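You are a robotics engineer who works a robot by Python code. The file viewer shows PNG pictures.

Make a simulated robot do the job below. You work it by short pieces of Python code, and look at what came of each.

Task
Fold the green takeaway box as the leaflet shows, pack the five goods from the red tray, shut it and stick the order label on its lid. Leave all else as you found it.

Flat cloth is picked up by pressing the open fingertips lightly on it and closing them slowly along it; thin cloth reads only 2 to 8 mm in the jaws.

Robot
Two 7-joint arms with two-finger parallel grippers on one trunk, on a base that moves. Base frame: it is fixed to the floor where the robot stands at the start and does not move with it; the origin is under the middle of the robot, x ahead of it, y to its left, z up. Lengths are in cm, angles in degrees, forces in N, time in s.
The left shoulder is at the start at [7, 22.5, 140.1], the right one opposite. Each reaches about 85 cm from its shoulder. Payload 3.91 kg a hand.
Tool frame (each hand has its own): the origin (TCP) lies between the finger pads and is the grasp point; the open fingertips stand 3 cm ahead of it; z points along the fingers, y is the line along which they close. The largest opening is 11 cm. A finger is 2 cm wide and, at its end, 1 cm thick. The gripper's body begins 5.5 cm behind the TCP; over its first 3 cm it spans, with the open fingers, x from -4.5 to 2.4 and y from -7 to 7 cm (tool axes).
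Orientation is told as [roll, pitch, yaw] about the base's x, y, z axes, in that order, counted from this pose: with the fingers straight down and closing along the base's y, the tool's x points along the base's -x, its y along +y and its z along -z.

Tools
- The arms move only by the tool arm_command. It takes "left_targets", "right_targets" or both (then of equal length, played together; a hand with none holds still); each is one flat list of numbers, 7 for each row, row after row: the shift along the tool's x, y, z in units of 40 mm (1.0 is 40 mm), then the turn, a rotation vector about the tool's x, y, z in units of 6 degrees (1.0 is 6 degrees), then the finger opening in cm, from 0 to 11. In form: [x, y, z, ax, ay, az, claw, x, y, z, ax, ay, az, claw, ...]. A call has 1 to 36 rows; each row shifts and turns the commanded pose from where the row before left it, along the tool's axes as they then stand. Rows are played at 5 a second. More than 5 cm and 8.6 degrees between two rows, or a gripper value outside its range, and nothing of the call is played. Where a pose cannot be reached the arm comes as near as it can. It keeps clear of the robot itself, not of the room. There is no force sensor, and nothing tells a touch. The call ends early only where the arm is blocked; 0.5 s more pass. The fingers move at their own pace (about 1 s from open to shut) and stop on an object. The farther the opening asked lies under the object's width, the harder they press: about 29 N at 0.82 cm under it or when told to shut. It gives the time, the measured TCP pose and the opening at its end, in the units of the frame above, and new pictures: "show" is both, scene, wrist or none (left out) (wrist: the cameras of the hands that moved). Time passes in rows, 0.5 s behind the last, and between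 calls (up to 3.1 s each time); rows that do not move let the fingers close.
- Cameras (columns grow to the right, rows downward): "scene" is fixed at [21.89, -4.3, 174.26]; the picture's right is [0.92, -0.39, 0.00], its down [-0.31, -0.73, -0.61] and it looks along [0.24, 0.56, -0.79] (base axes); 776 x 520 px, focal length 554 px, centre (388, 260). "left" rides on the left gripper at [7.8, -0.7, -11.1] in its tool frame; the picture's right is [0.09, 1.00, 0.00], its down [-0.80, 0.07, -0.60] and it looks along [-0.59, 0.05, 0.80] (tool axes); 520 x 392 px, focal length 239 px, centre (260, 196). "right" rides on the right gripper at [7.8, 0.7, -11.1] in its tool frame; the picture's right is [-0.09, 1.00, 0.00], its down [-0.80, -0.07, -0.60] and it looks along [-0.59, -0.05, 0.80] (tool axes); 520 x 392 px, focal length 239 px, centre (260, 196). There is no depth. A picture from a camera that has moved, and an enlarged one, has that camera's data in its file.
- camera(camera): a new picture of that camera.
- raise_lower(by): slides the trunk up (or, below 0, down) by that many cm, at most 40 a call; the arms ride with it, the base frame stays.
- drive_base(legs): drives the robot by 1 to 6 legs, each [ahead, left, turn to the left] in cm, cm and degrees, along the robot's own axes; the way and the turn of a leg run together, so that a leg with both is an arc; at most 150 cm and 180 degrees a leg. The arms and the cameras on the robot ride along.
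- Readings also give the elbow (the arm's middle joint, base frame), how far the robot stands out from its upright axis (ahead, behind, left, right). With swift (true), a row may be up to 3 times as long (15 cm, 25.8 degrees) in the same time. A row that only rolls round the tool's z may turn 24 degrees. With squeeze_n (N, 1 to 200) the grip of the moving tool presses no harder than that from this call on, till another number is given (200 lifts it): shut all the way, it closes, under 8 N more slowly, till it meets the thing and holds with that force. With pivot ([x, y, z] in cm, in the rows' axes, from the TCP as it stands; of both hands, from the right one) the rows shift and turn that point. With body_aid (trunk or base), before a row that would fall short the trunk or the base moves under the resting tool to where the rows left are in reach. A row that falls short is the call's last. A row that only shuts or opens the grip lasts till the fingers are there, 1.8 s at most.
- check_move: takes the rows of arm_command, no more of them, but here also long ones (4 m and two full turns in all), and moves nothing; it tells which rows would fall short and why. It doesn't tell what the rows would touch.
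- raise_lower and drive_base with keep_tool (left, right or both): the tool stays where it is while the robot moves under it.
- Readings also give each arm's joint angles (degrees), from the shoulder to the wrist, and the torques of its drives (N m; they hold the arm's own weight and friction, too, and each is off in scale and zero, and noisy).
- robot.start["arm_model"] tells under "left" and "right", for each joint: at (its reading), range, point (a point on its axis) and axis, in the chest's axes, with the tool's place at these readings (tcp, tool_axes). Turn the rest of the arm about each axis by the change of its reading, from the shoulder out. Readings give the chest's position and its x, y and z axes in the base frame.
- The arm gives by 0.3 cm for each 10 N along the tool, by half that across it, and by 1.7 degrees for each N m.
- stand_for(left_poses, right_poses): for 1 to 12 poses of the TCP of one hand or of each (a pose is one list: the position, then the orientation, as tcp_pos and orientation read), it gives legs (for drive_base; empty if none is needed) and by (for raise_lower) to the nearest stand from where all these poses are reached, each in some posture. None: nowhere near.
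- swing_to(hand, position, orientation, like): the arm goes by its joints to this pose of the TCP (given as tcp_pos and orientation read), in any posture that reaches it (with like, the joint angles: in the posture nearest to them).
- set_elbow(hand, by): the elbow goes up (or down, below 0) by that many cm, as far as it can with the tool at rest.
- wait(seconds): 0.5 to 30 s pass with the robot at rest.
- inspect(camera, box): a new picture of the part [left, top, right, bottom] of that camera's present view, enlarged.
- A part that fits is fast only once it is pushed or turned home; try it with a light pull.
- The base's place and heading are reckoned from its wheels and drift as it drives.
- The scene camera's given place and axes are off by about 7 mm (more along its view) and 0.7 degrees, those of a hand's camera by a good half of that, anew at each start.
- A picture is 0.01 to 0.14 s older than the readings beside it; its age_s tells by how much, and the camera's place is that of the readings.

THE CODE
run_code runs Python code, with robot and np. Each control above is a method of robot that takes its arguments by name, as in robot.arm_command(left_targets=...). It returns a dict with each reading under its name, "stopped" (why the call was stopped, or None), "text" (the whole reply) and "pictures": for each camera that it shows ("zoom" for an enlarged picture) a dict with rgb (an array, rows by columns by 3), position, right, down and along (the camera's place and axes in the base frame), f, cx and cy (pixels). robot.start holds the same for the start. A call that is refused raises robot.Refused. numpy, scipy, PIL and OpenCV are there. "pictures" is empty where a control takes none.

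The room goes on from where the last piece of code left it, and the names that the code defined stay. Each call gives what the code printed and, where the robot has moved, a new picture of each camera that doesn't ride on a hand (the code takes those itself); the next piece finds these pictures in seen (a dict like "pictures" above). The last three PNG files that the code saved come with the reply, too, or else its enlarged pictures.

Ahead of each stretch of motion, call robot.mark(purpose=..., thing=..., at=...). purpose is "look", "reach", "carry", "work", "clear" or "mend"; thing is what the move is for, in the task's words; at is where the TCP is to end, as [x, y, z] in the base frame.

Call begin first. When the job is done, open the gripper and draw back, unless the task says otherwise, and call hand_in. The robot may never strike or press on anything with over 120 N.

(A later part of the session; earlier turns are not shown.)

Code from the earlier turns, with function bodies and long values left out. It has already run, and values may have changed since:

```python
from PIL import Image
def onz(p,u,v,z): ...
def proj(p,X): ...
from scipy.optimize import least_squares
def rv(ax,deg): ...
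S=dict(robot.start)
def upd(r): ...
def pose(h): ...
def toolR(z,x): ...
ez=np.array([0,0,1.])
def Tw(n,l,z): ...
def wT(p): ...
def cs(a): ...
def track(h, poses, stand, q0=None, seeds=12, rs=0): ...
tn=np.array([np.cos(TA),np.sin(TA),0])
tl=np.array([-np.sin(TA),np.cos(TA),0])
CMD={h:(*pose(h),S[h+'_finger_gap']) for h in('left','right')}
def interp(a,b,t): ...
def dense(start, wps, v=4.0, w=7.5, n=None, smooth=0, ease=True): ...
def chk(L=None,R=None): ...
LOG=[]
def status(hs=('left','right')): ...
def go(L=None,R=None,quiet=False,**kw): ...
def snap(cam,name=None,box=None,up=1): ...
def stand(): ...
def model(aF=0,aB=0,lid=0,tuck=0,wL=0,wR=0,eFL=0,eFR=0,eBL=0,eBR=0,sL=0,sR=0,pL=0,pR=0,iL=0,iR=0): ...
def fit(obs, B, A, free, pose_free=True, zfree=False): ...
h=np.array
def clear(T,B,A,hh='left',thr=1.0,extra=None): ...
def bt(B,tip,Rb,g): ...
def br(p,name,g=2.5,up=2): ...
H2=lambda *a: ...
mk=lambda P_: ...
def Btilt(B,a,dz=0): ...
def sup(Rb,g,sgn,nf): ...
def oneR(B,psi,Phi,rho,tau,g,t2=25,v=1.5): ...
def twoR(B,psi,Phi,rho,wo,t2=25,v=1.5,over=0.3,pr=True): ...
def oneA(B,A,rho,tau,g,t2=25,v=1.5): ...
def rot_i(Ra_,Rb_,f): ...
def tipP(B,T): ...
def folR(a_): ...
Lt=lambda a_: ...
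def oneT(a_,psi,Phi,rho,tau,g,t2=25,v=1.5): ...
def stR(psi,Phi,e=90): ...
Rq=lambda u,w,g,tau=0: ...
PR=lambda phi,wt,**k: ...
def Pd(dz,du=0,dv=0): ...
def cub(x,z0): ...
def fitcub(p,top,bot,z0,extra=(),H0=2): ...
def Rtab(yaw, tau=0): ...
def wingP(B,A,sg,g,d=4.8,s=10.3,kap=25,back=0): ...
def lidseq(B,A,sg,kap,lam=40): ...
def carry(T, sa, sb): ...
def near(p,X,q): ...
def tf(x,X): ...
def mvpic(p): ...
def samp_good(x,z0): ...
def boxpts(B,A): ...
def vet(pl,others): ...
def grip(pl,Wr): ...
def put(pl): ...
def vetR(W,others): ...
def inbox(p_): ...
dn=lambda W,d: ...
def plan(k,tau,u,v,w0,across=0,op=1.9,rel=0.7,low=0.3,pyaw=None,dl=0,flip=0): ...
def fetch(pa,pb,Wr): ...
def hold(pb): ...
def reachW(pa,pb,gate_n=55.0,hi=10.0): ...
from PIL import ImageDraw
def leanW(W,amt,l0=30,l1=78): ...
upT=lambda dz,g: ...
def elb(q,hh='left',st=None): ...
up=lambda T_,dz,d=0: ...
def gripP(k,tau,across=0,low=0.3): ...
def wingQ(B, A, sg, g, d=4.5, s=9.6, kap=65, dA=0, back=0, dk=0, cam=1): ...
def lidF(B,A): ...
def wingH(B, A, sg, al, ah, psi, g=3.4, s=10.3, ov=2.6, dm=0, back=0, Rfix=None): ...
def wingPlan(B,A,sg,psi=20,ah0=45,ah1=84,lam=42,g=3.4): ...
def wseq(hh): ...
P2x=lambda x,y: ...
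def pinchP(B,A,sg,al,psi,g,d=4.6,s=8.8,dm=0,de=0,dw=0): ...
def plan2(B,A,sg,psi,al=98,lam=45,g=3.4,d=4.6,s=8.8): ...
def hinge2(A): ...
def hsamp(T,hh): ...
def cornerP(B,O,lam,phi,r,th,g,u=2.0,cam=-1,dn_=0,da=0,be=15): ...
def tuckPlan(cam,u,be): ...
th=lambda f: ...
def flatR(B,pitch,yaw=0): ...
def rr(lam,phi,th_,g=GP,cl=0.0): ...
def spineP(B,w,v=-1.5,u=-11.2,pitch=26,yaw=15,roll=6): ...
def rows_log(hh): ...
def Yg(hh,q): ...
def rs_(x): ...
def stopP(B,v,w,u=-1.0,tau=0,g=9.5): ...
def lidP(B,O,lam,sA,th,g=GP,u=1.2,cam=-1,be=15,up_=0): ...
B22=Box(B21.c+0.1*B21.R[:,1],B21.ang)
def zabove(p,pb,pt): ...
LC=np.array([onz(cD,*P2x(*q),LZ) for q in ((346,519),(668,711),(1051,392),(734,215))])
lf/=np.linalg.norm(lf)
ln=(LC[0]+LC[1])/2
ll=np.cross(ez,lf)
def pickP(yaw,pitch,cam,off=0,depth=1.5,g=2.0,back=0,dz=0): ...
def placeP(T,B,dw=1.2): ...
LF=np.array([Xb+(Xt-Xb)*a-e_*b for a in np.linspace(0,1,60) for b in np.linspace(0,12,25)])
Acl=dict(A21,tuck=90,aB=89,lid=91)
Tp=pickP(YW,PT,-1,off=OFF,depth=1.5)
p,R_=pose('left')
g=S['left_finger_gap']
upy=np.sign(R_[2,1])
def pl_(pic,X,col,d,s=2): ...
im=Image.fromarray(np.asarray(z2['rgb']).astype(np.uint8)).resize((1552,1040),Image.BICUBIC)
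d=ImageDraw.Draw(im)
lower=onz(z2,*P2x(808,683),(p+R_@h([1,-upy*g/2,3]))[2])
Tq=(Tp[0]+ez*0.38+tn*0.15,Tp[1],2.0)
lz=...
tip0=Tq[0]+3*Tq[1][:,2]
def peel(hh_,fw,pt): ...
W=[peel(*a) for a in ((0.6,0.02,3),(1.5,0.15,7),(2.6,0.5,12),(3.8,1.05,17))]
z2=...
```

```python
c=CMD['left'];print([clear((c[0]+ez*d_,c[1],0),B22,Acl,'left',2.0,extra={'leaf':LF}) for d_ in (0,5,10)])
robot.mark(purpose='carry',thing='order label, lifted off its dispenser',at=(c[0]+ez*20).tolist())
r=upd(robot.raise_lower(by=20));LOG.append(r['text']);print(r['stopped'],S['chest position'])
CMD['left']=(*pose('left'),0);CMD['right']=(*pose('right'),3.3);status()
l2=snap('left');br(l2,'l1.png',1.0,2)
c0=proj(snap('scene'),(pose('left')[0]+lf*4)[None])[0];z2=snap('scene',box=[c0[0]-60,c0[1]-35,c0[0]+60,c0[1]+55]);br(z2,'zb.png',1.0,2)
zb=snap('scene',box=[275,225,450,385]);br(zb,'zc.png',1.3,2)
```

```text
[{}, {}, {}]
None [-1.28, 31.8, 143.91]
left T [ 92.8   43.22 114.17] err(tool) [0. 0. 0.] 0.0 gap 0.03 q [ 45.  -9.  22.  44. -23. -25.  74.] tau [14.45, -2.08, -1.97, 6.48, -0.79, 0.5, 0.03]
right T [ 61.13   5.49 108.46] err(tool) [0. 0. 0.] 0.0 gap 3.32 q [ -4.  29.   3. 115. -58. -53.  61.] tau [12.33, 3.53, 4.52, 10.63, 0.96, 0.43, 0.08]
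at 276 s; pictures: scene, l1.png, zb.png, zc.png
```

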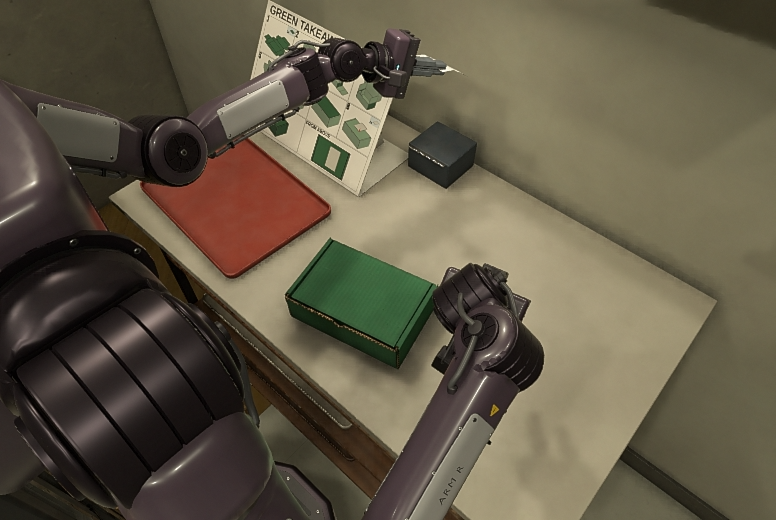

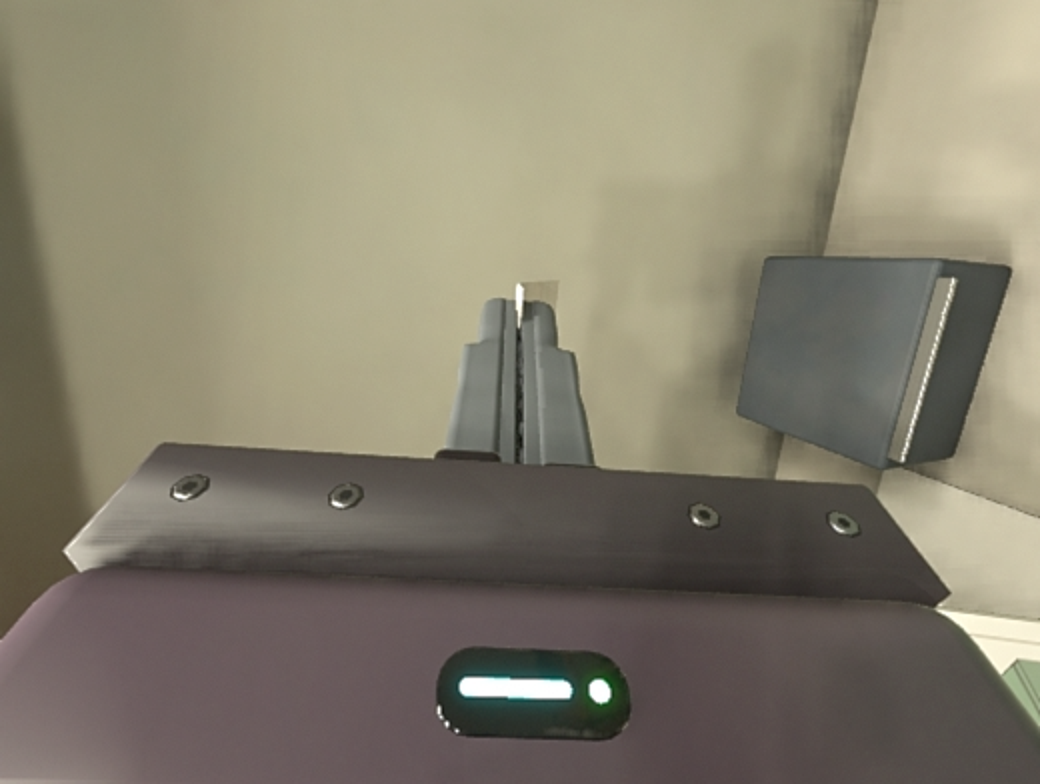

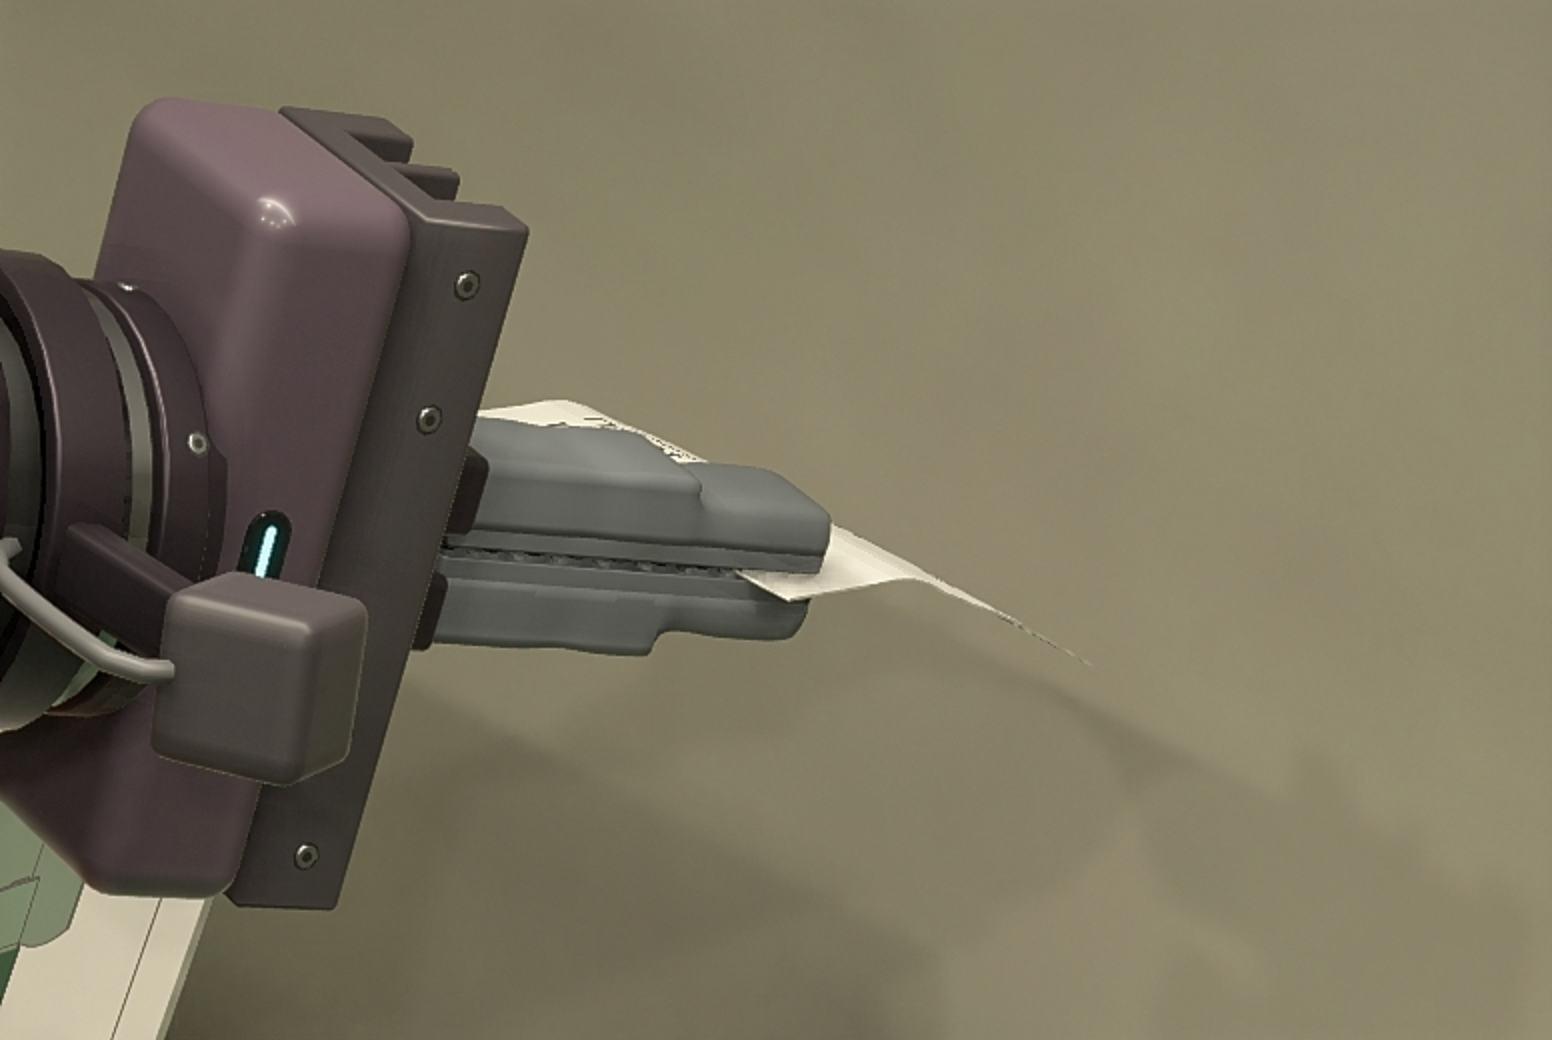

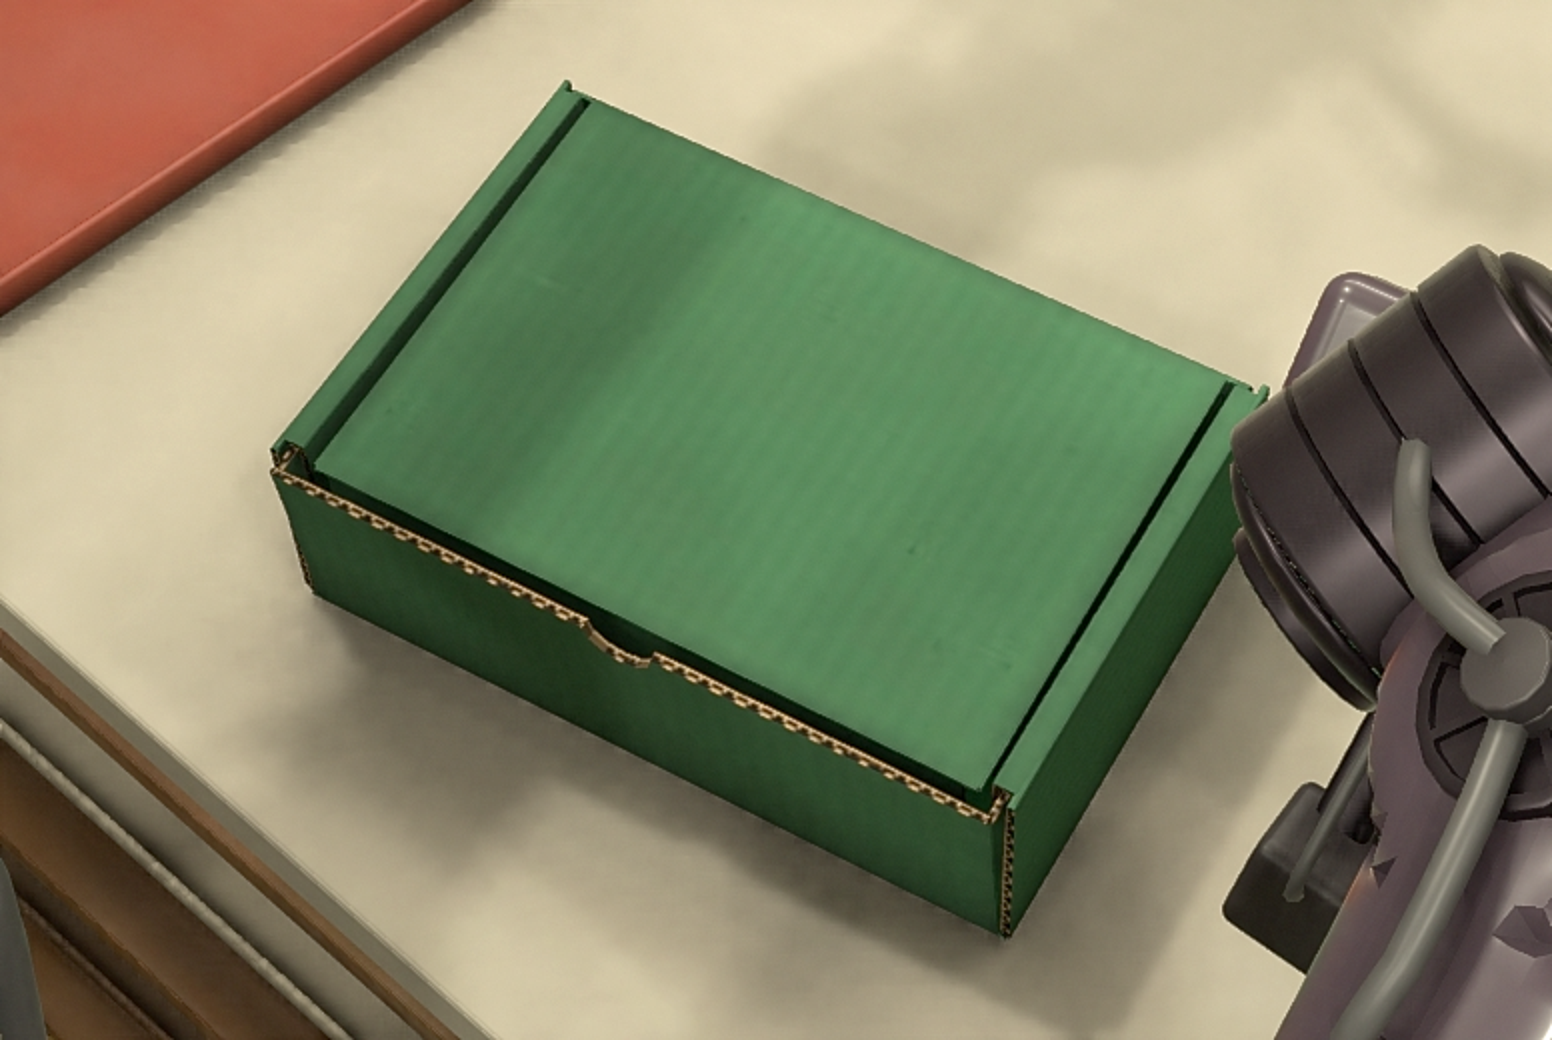

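```python
obs=[(zb,'lid',(-10.73,30.28,-0.15),P2x(314,468)),(zb,'lid',(10.73,30.28,-0.15),P2x(984,790)),(zb,'base',(11.8,-7.75,0),P2x(1008,938)),(zb,'base',(-11.7,-7.8,0),P2x(316,595)),
(zb,'outerR',(19.6,7.7,-0.15),P2x(1267,387)),(zb,'outerL',(-19.6,7.7,-0.15),P2x(567,82)),(zb,'front',(11.6,-15.2,0),P2x(996,818)),(zb,'front',(-11.6,-15.2,0),P2x(275,470)),(zb,'lid',(10.73,15.33,-0.15),P2x(1224,382)),(zb,'lid',(-10.73,15.33,-0.15),P2x(592,102))]
B23,A23=fit(obs,B22,Acl,['lid','aB','aF']);print(hinge2(A23),np.round(model(**A23)['lid'],2))
# label in the tool's frame: near edge centre, along, across, normal
p,R_=pose('left');Rq=Tq[1];up_=np.sign(Rq[2,1]);nt=h([0,up_,0.])
ft=Rq.T@lf;ft[1]=0;ft/=np.linalg.norm(ft);lt=np.cross(nt,ft)
ot=Rq.T@(ln+tn*0.1-Tq[0]);ot[1]=0;print('near edge centre in tool',np.round(ot,2),np.round(ft,2),np.round(lt,2))
def labpts(T,x):
    s1,a1,a2,do,dl,dy=x;f_=ft*np.cos(np.radians(dy))+lt*np.sin(np.radians(dy));l_=np.cross(nt,f_);o=ot+do*ft+dl*lt;seg=(11.5-s1)/3;C=[o,o+s1*f_]
    for a in (a1,a1+a2*0.8,a1+a2): C.append(C[-1]+seg*(f_*np.cos(np.radians(a))-nt*np.sin(np.radians(a))))
    C=np.array(C);return T[0]+(C-3.8*l_)@T[1].T,T[0]+(C+3.8*l_)@T[1].T
def rs_(x):
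    Rr,Ll=labpts((p+x[6:9],R_),x[:6]);R2,_=labpts((p,R_),x[:6]);up=(p+x[6:9]+R_@(h([1,0,3])))
    r_=[proj(z2,Rr[0][None])[0]-P2x(791,600),proj(z2,Rr[1][None])[0]-P2x(912,579),proj(z2,Rr[-1][None])[0]-P2x(1092,665),proj(z2,Ll[1][None])[0]-P2x(566,400),proj(z2,up[None])[0]-P2x(815,583)]
    return np.r_[np.concatenate(r_)/2,(proj(l2,R2[-1][None])[0]-P2x(561,281))/0.7,x[6:9]/0.4,x[3:5]/0.4,x[5]/2,(x[2]-6)/4]
s_=least_squares(rs_,h([2.9,18,6,0,0,0,0,0,0.]));LX=s_.x[:6];print(np.round(s_.x,2),np.round(s_.fun,1))
```

```text
T [58.44 29.36 82.12] ang-TA -76.78 {'lid': 89.3, 'aB': 92.2, 'aF': 86.1} res cm [-0.04 -0.   -0.14  0.02 -0.    0.06  0.02  0.1  -0.   -0.08  0.01 -0.07  0.04  0.06 -0.   -0.03  0.07 -0.09  0.01  0.01]
(array([7.36, 7.67]), np.float64(91.47344959971531)) [[-10.73   7.36   7.67]
 [ 10.73   7.36   7.67]
 [ 10.73  -7.58   7.29]
 [-10.73  -7.58   7.29]]
near edge centre in tool [-1.67  0.    0.71] [-0.37  0.    0.93] [-0.93 -0.   -0.37]
[ 3.74 13.48  6.36 -0.44 -0.16 -0.66 -0.   -0.13 -0.46] [-0.6  0.3  0.2  0.4  1.3  0.9 -0.1  0.2 -0.7 -1.8 -0.4  1.4 -0.  -0.3 -1.2 -1.1 -0.4 -0.3  0.1]
at 276 s; pictures: none, as the robot has not moved
```

```python
lidw=lambda v:7.82-0.38*(7.36-v)/14.94
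def layP(dw=0,dv=0,pitch=8,du=0,dyaw=0,x=None):
    x=LX if x is None else x;dy=x[5];f_=ft*np.cos(np.radians(dy))+lt*np.sin(np.radians(dy));l_=np.cross(nt,f_);o=ot+x[3]*ft+x[4]*lt
    cp,sp=cs(pitch);F=h([0,cp,-sp]);N=h([0,sp,cp]);Lw=np.cross(N,F);Rb=rv(ez,dyaw)@np.c_[F,Lw,N]@np.c_[f_,l_,nt].T
    near=h([1.93+du,-5.72+dv,lidw(-4)+1.5+2.0*sp+dw]);return (B23.p(near-Rb@o),B23.R@Rb,0)
Pf=layP();Ph=layP(4.4,0.5)
for T in (Ph,Pf):
    Rr,Ll=labpts(T,LX);print(np.round([B23.inv(q) for q in Rr],2).tolist(),tipP(B23,T))
print(clear(Pf,B23,A23,'left',1.2))
c=CMD['left'];via=(Tw(70,35,106),interp(c,Ph,0.6)[1],0)
WL=dense(c,[via,(Ph[0]+ez*2+tn*2,Ph[1],0),Ph],v=4,w=7,smooth=2)
def pressP(v,dw,tau=15,g=3.4,u=1.93,yaw=0):
    Rb=rv(ez,yaw)@toolR(-ez,h([0,-1.,0]))@rv([0,1,0],-tau);return bt(B23,h([u,v,lidw(v)+dw])-Rb[:,0]*0.85,Rb,g)
for tau in (5,15):
    pr=pressP(3.6,0,tau);print(tau,clear(pr,B23,A23,'right',2.5,extra={'L':hsamp(Pf,'left')}))
    WR=[CMD['right']]*(len(WL)-4)+dense(CMD['right'],[pressP(4.5,7,tau),pressP(3.6,2,tau),pr],n=12,smooth=1)+[pressP(v,0,tau) for v in (1,)]
    chk(WL+[layP(2,0.3),Pf],WR)
b=track('left',[w[:2] for w in WL+[Pf]],stand(),q0=S['left_joint angles']);print(len(WL),[(np.round(q).astype(int).tolist(),elb(q).tolist()) for q in b[3][::4]],np.round(b[3][-1]))
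```

```text
[[5.73, -5.22, 13.71], [5.73, -1.52, 13.19], [5.73, 0.89, 12.24], [5.73, 3.2, 11.08], [5.73, 5.49, 9.88]] [ 4.1 -3.3 13.4]
[[5.73, -5.72, 9.31], [5.73, -2.02, 8.79], [5.73, 0.39, 7.84], [5.73, 2.7, 6.68], [5.73, 4.99, 5.48]] [ 4.1 -3.8  9. ]
{'front/fin+': 0.5, 'lid/tip+': 0.5, 'lid/fin+': 0.3, 'tuck/fin+': 0.6}
5 {'back/tip+': 1.8, 'back/tip-': 1.8, 'lid/tip+': 0.0, 'lid/fin+': 2.3, 'lid/tip-': 0.0, 'lid/fin-': 2.3}
check 22 rows: every row is in reach
15 {'back/tip+': 1.9, 'back/tip-': 1.9, 'lid/tip+': 0.0, 'lid/fin+': 2.2, 'lid/tip-': 0.0, 'lid/fin-': 2.2, 'L/cam': 2.1}
check 22 rows: every row is in reach
13 [([40, -3, 4, 49, -22, -20, 91], [39.0, 51.0, 122.0]), ([9, 0, -15, 83, -2, -16, 97], [24.0, 52.0, 115.0]), ([-8, 2, -35, 88, 24, -1, 95], [16.0, 52.0, 114.0]), ([-13, -4, -48, 72, 42, 18, 99], [13.0, 49.0, 115.0])] [-10.  -8. -46.  59.  42.  26. 104.]
at 276 s; pictures: scene
```

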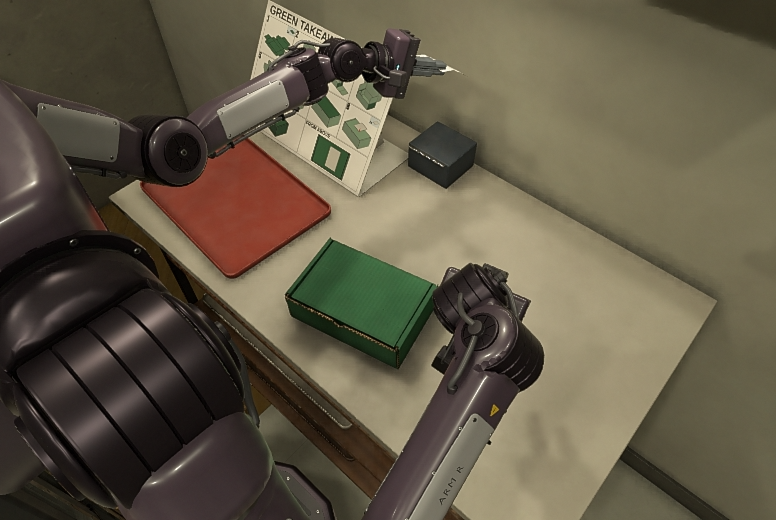

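```python
Ph=layP(4.3,0.6)
WL=dense(c,[via,(Ph[0]+ez*2.5+tn*2,Ph[1],0),Ph],v=3.8,w=7,smooth=2)
robot.mark(purpose='carry',thing="order label onto the box's lid",at=Pf[0].tolist())
if chk(WL): go(WL)
def labshow(pic,T,name,x=None,g=1.0):
    im=Image.fromarray((np.clip(np.asarray(pic['rgb'])*g,0,255)).astype(np.uint8));im=im.resize((im.width*2,im.height*2),Image.BICUBIC);d=ImageDraw.Draw(im)
    if T is not None:
        Rr,Ll=labpts(T,LX if x is None else x);pl_(pic,list(Rr)+list(Ll[::-1])+[Rr[0]],(255,0,255),d)
    pl_(pic,[B23.p([1.93+a*3.8,-0.05+b*5.75,lidw(b*5.75)]) for a,b in((-1,-1),(1,-1),(1,1),(-1,1),(-1,-1))],(0,255,255),d);im.save(name)
zb=snap('scene',box=[305,240,425,360]);labshow(zb,pose('left'),'zb.png')
l2=snap('left');labshow(l2,pose('left'),'l1.png')
r2=snap('right');labshow(r2,pose('left'),'r1.png')
```

```text
check 14 rows: every row is in reach
t 280.4
left T [53.67 24.6  95.92] err(tool) [ 0.39 -0.1   0.34] 0.1 gap 0.03 q [-16.  -7. -42.  73.  35.  22.  94.] tau [1.55, -8.85, -2.5, 5.78, -0.14, 0.6, -0.01]
at 280 s; pictures: scene, zb.png, l1.png, r1.png
```

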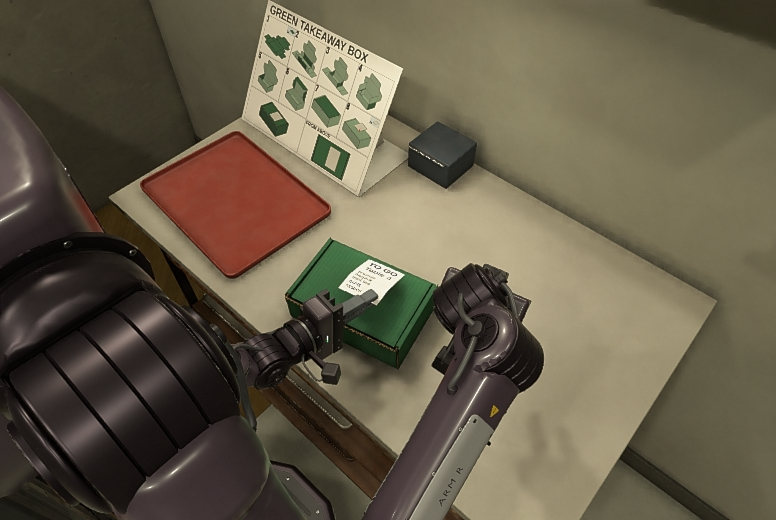

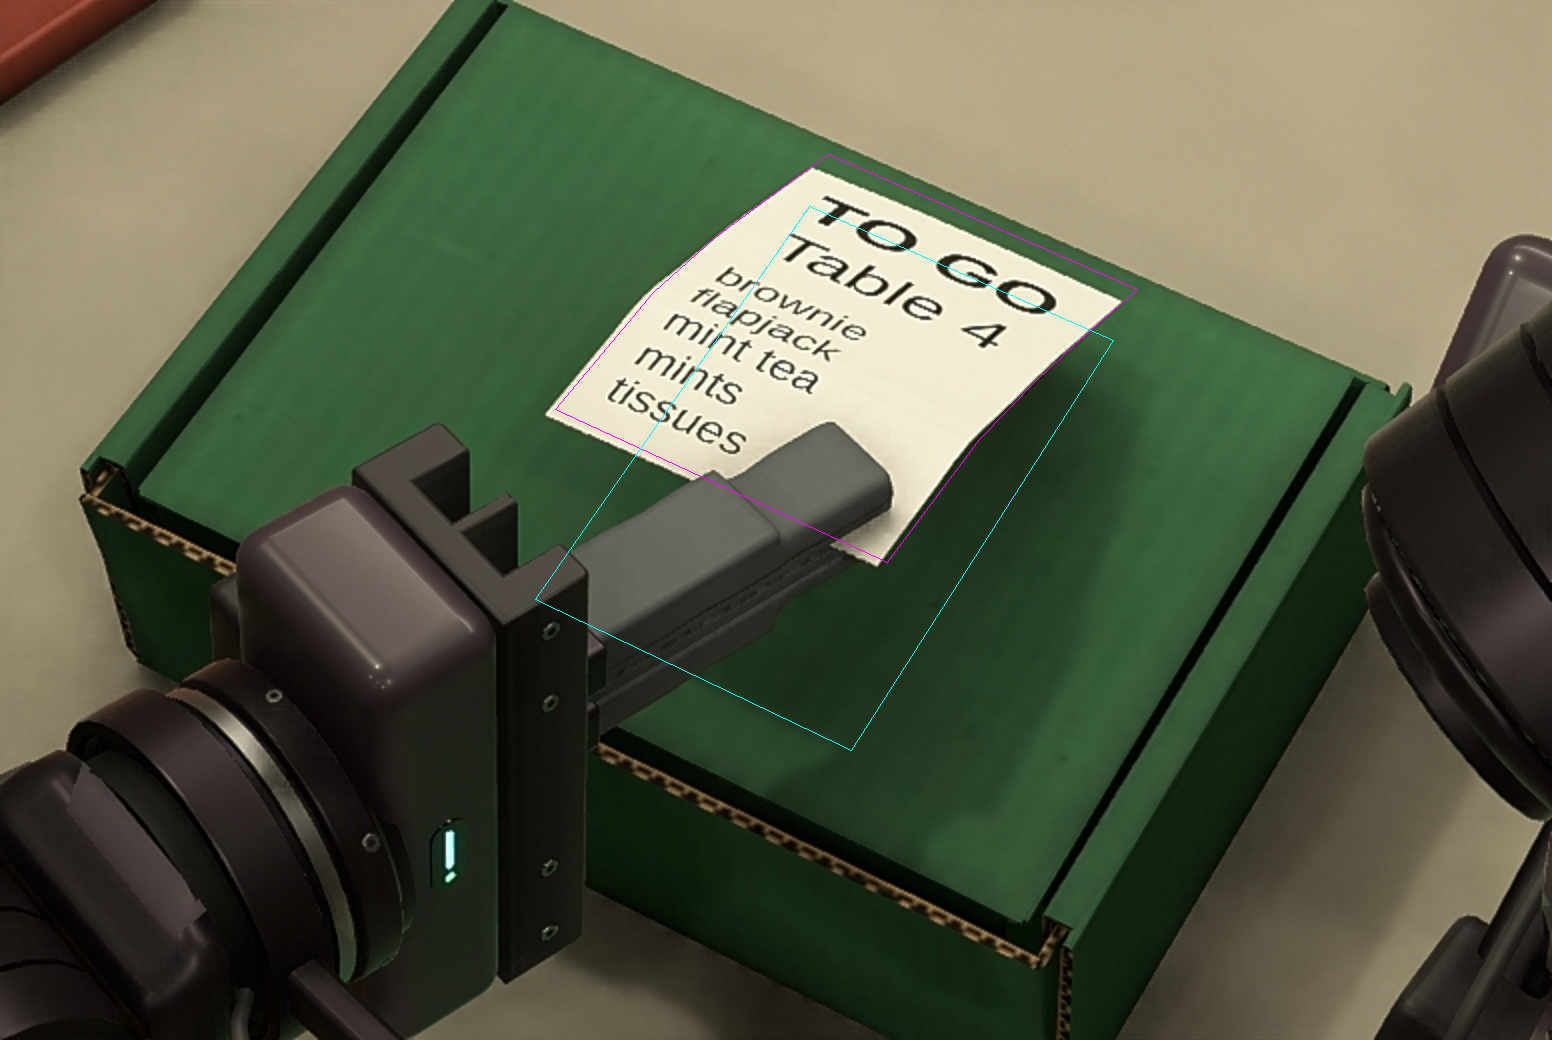

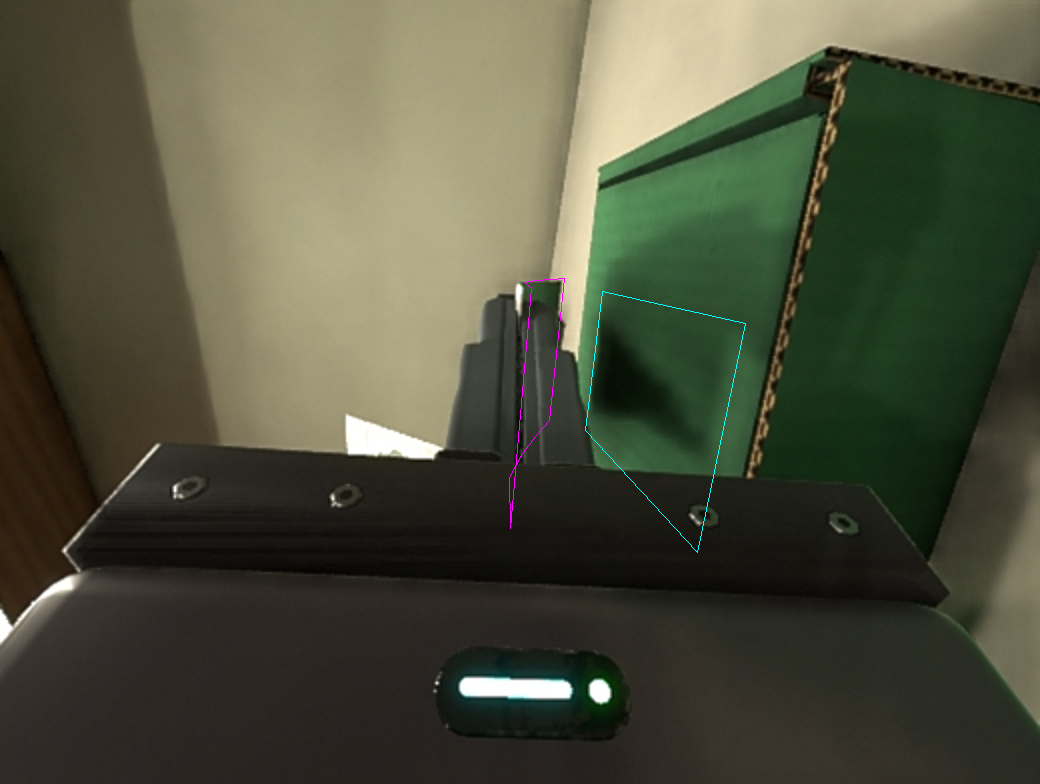

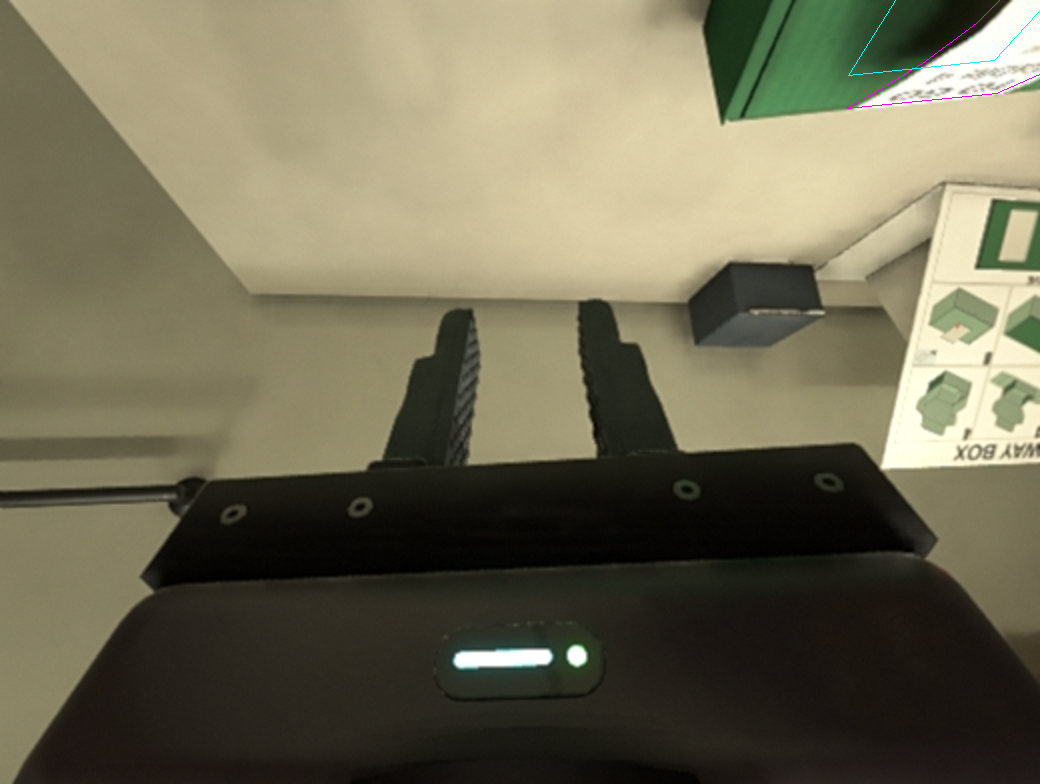

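```python
P1_=layP(2.55,0.75,du=-0.05)
hovR=pressP(4.3,4.5,10,g=3.4)
WR=dense(CMD['right'],[pressP(5.5,11,20,u=8),hovR],v=4,w=7,smooth=2)
WL=[CMD['left']]*(len(WR)-3)+dense(CMD['left'],[P1_],n=3)
Rr,Ll=labpts(pose('left'),LX);LB=np.array([a+(b-a)*t for a,b in zip(Rr,Ll) for t in np.linspace(0,1,9)])
for w in WR: print(tipP(B23,w),clear(w,B23,A23,'right',2.5,extra={'L':hsamp(CMD['left'],'left'),'label':LB}))
if chk(WL,WR):
    robot.mark(purpose='carry',thing="order label onto the box's lid",at=Pf[0].tolist());go(WL,WR)
    zb=snap('scene',box=[305,240,425,360]);labshow(zb,pose('left'),'zb.png')
    r2=snap('right');labshow(r2,pose('left'),'r1.png')
    l2=snap('left',box=[200,80,400,280]);labshow(l2,pose('left'),'l1.png')
```

```text
[22.1 -0.2 23.4] {}
[18.8  1.3 22.4] {}
[15.6  2.8 21.4] {}
[12.3  4.2 20.2] {}
[ 9.1  5.3 18.7] {}
[ 6.   5.8 16.6] {}
[ 3.3  5.4 13.9] {}
[ 1.9  5.1 12.4] {'label/tip+': 1.2, 'label/tip-': 1.2}
check 8 rows: every row is in reach
t 282.6
left T [53.34 24.87 93.96] err(tool) [ 0.25  0.16 -0.11] 0.2 gap 0.03 q [-14.  -7. -42.  68.  37.  24.  97.] tau [1.25, -9.39, -2.26, 5.64, 0.05, 0.6, -0.05]
right T [62.88 28.5  97.43] err(tool) [ 0.49  0.07 -0.06] 0.4 gap 3.32 q [ 24.  -0. -28.  71. -51. -79.  66.] tau [20.84, -3.33, 1.97, 12.0, 0.34, 0.09, 0.08]
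at 283 s; pictures: scene, zb.png, r1.png, l1.png
```

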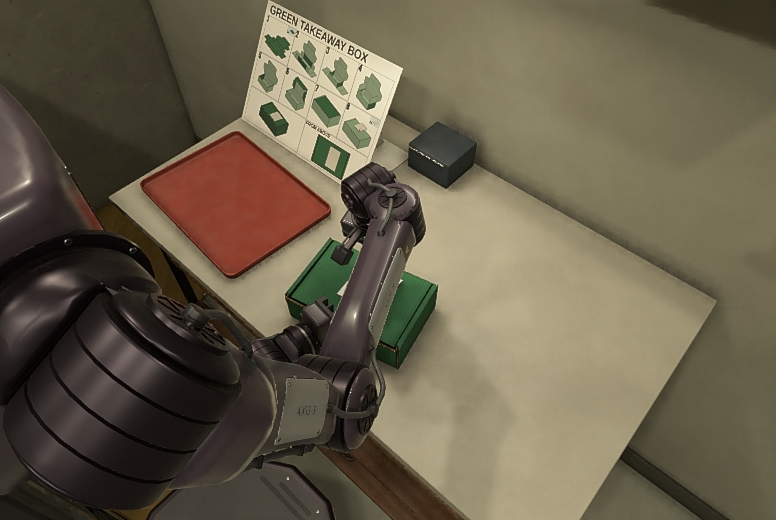

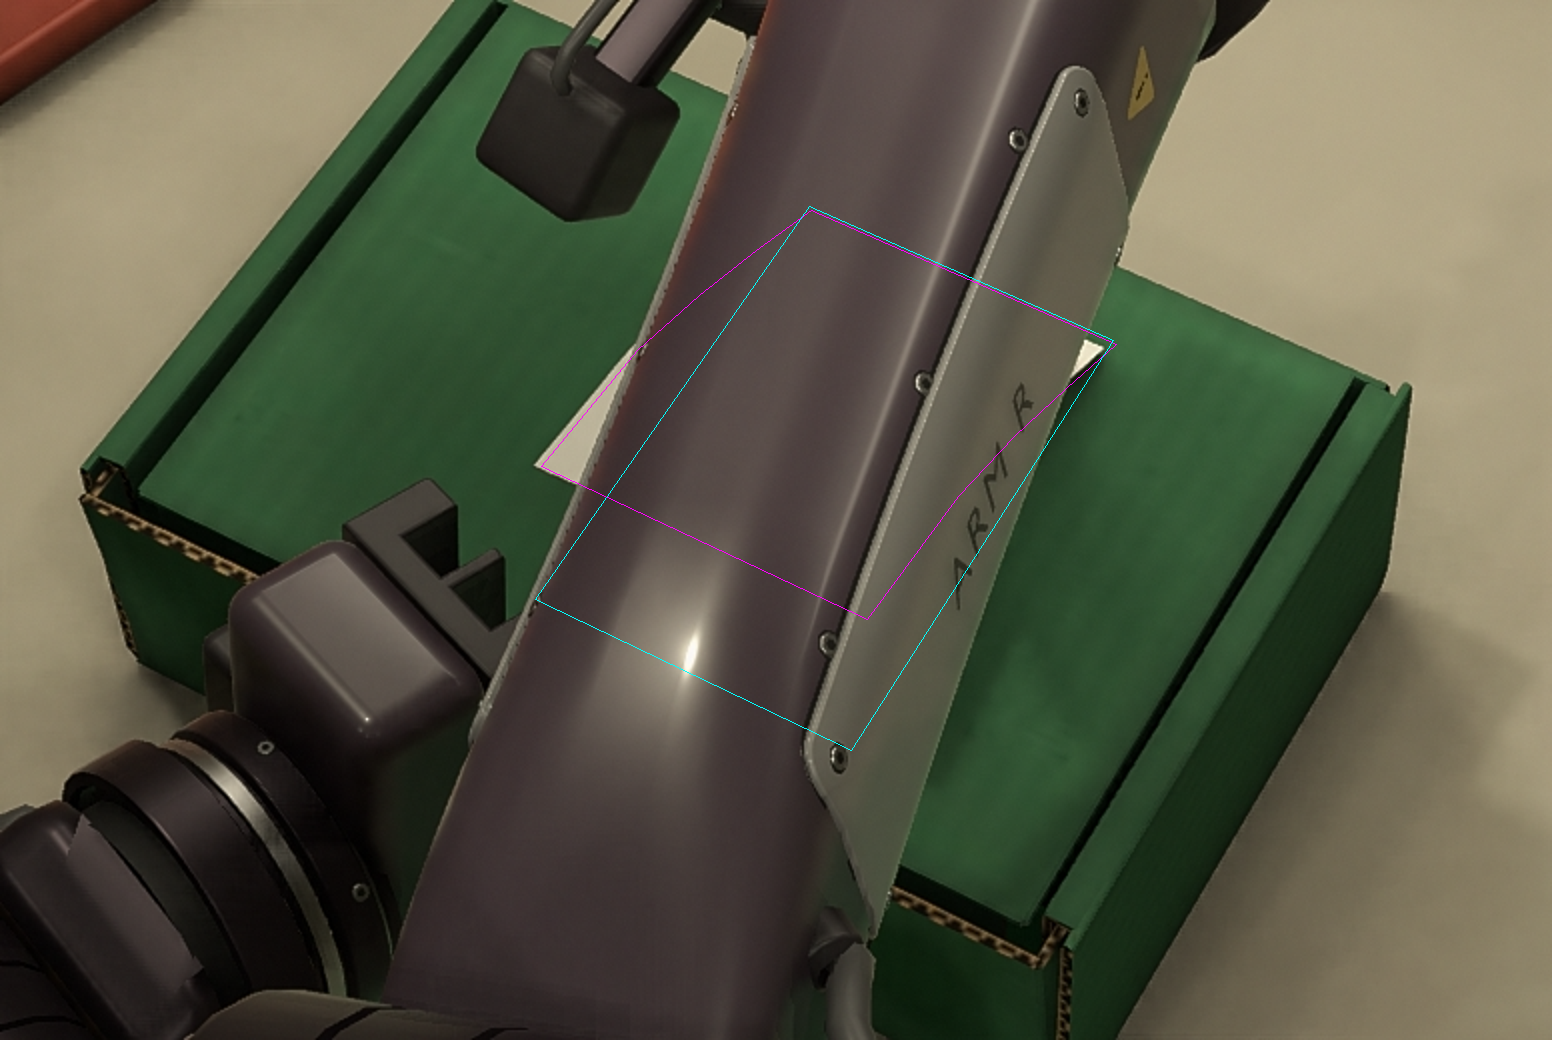

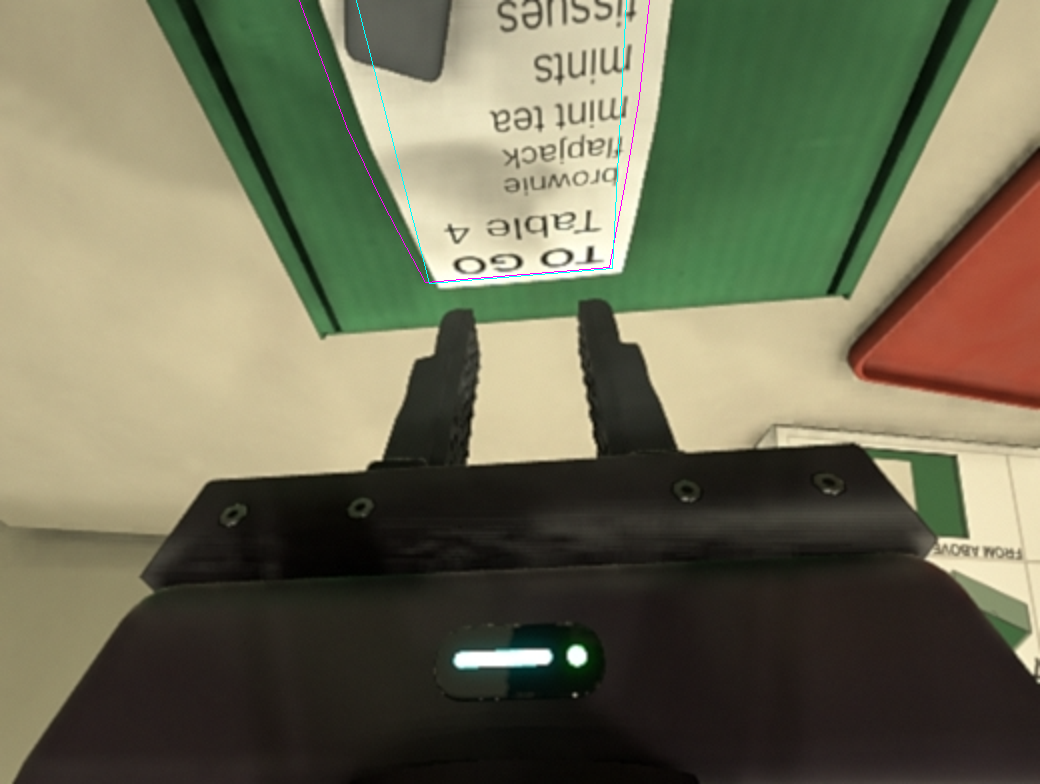

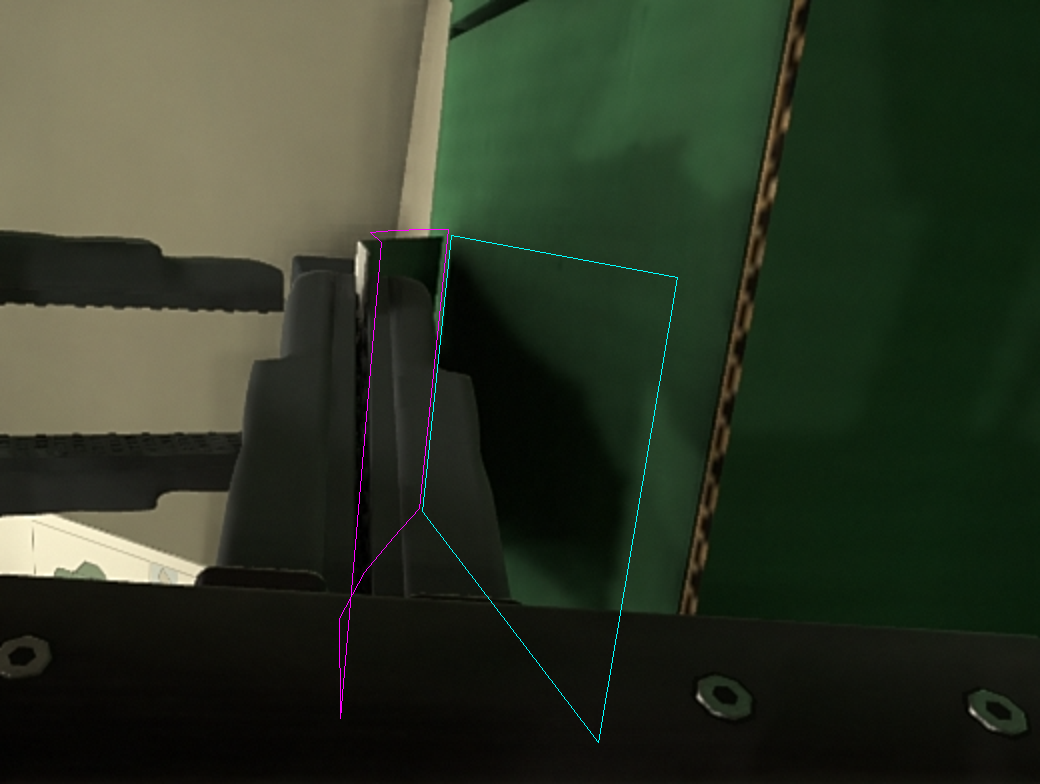

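```python
status()
```

```text
left T [53.34 24.87 93.96] err(tool) [ 0.25  0.16 -0.11] 0.2 gap 0.03 q [-14.  -7. -42.  68.  37.  24.  97.] tau [1.25, -9.39, -2.26, 5.64, 0.05, 0.6, -0.05]
right T [62.88 28.5  97.43] err(tool) [ 0.49  0.07 -0.06] 0.4 gap 3.32 q [ 24.  -0. -28.  71. -51. -79.  66.] tau [20.84, -3.33, 1.97, 12.0, 0.34, 0.09, 0.08]
at 283 s; pictures: none, as the robot has not moved
```

```python
pr=snap('right');pl=snap('left');ps=snap('scene','s.png',up=2)
TL=(*pose('left'),0)
labshow(pr,TL,'r.png',g=1.2);labshow(pl,TL,'l.png',g=1.2)
print(LX, ft,lt,nt,ot)
Pf=layP()
for T in (CMD['left'],Pf):
    Rr,Ll=labpts(T,LX)
    print(np.round((Rr-B23.c)@B23.R,2).tolist());print(np.round((Ll-B23.c)@B23.R,2).tolist())
    print('tcp',(T[0]-B23.c)@B23.R, '\n', B23.R.T@T[1])
```

```text
[ 3.74 13.48  6.36 -0.44 -0.16 -0.66] [-0.37  0.    0.93] [-0.93 -0.   -0.37] [ 0. -1.  0.] [-1.67  0.    0.71]
[[5.68, -4.97, 11.86], [5.68, -1.27, 11.34], [5.68, 1.14, 10.39], [5.68, 3.45, 9.23], [5.68, 5.74, 8.03]]
[[-1.92, -4.97, 11.86], [-1.92, -1.27, 11.34], [-1.92, 1.14, 10.39], [-1.92, 3.45, 9.23], [-1.92, 5.74, 8.03]]
tcp [ 3.01 -5.78 11.97] 
 [[ 0.93  0.    0.36]
 [-0.35 -0.14  0.93]
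 [ 0.05 -0.99 -0.13]]
[[5.73, -5.72, 9.31], [5.73, -2.02, 8.79], [5.73, 0.39, 7.84], [5.73, 2.7, 6.68], [5.73, 4.99, 5.48]]
[[-1.87, -5.72, 9.31], [-1.87, -2.02, 8.79], [-1.87, 0.39, 7.84], [-1.87, 2.7, 6.68], [-1.87, 4.99, 5.48]]
tcp [ 3.06 -6.53  9.42] 
 [[ 0.93  0.    0.36]
 [-0.35 -0.14  0.93]
 [ 0.05 -0.99 -0.13]]
at 283 s; pictures: s.png, r.png, l.png
```

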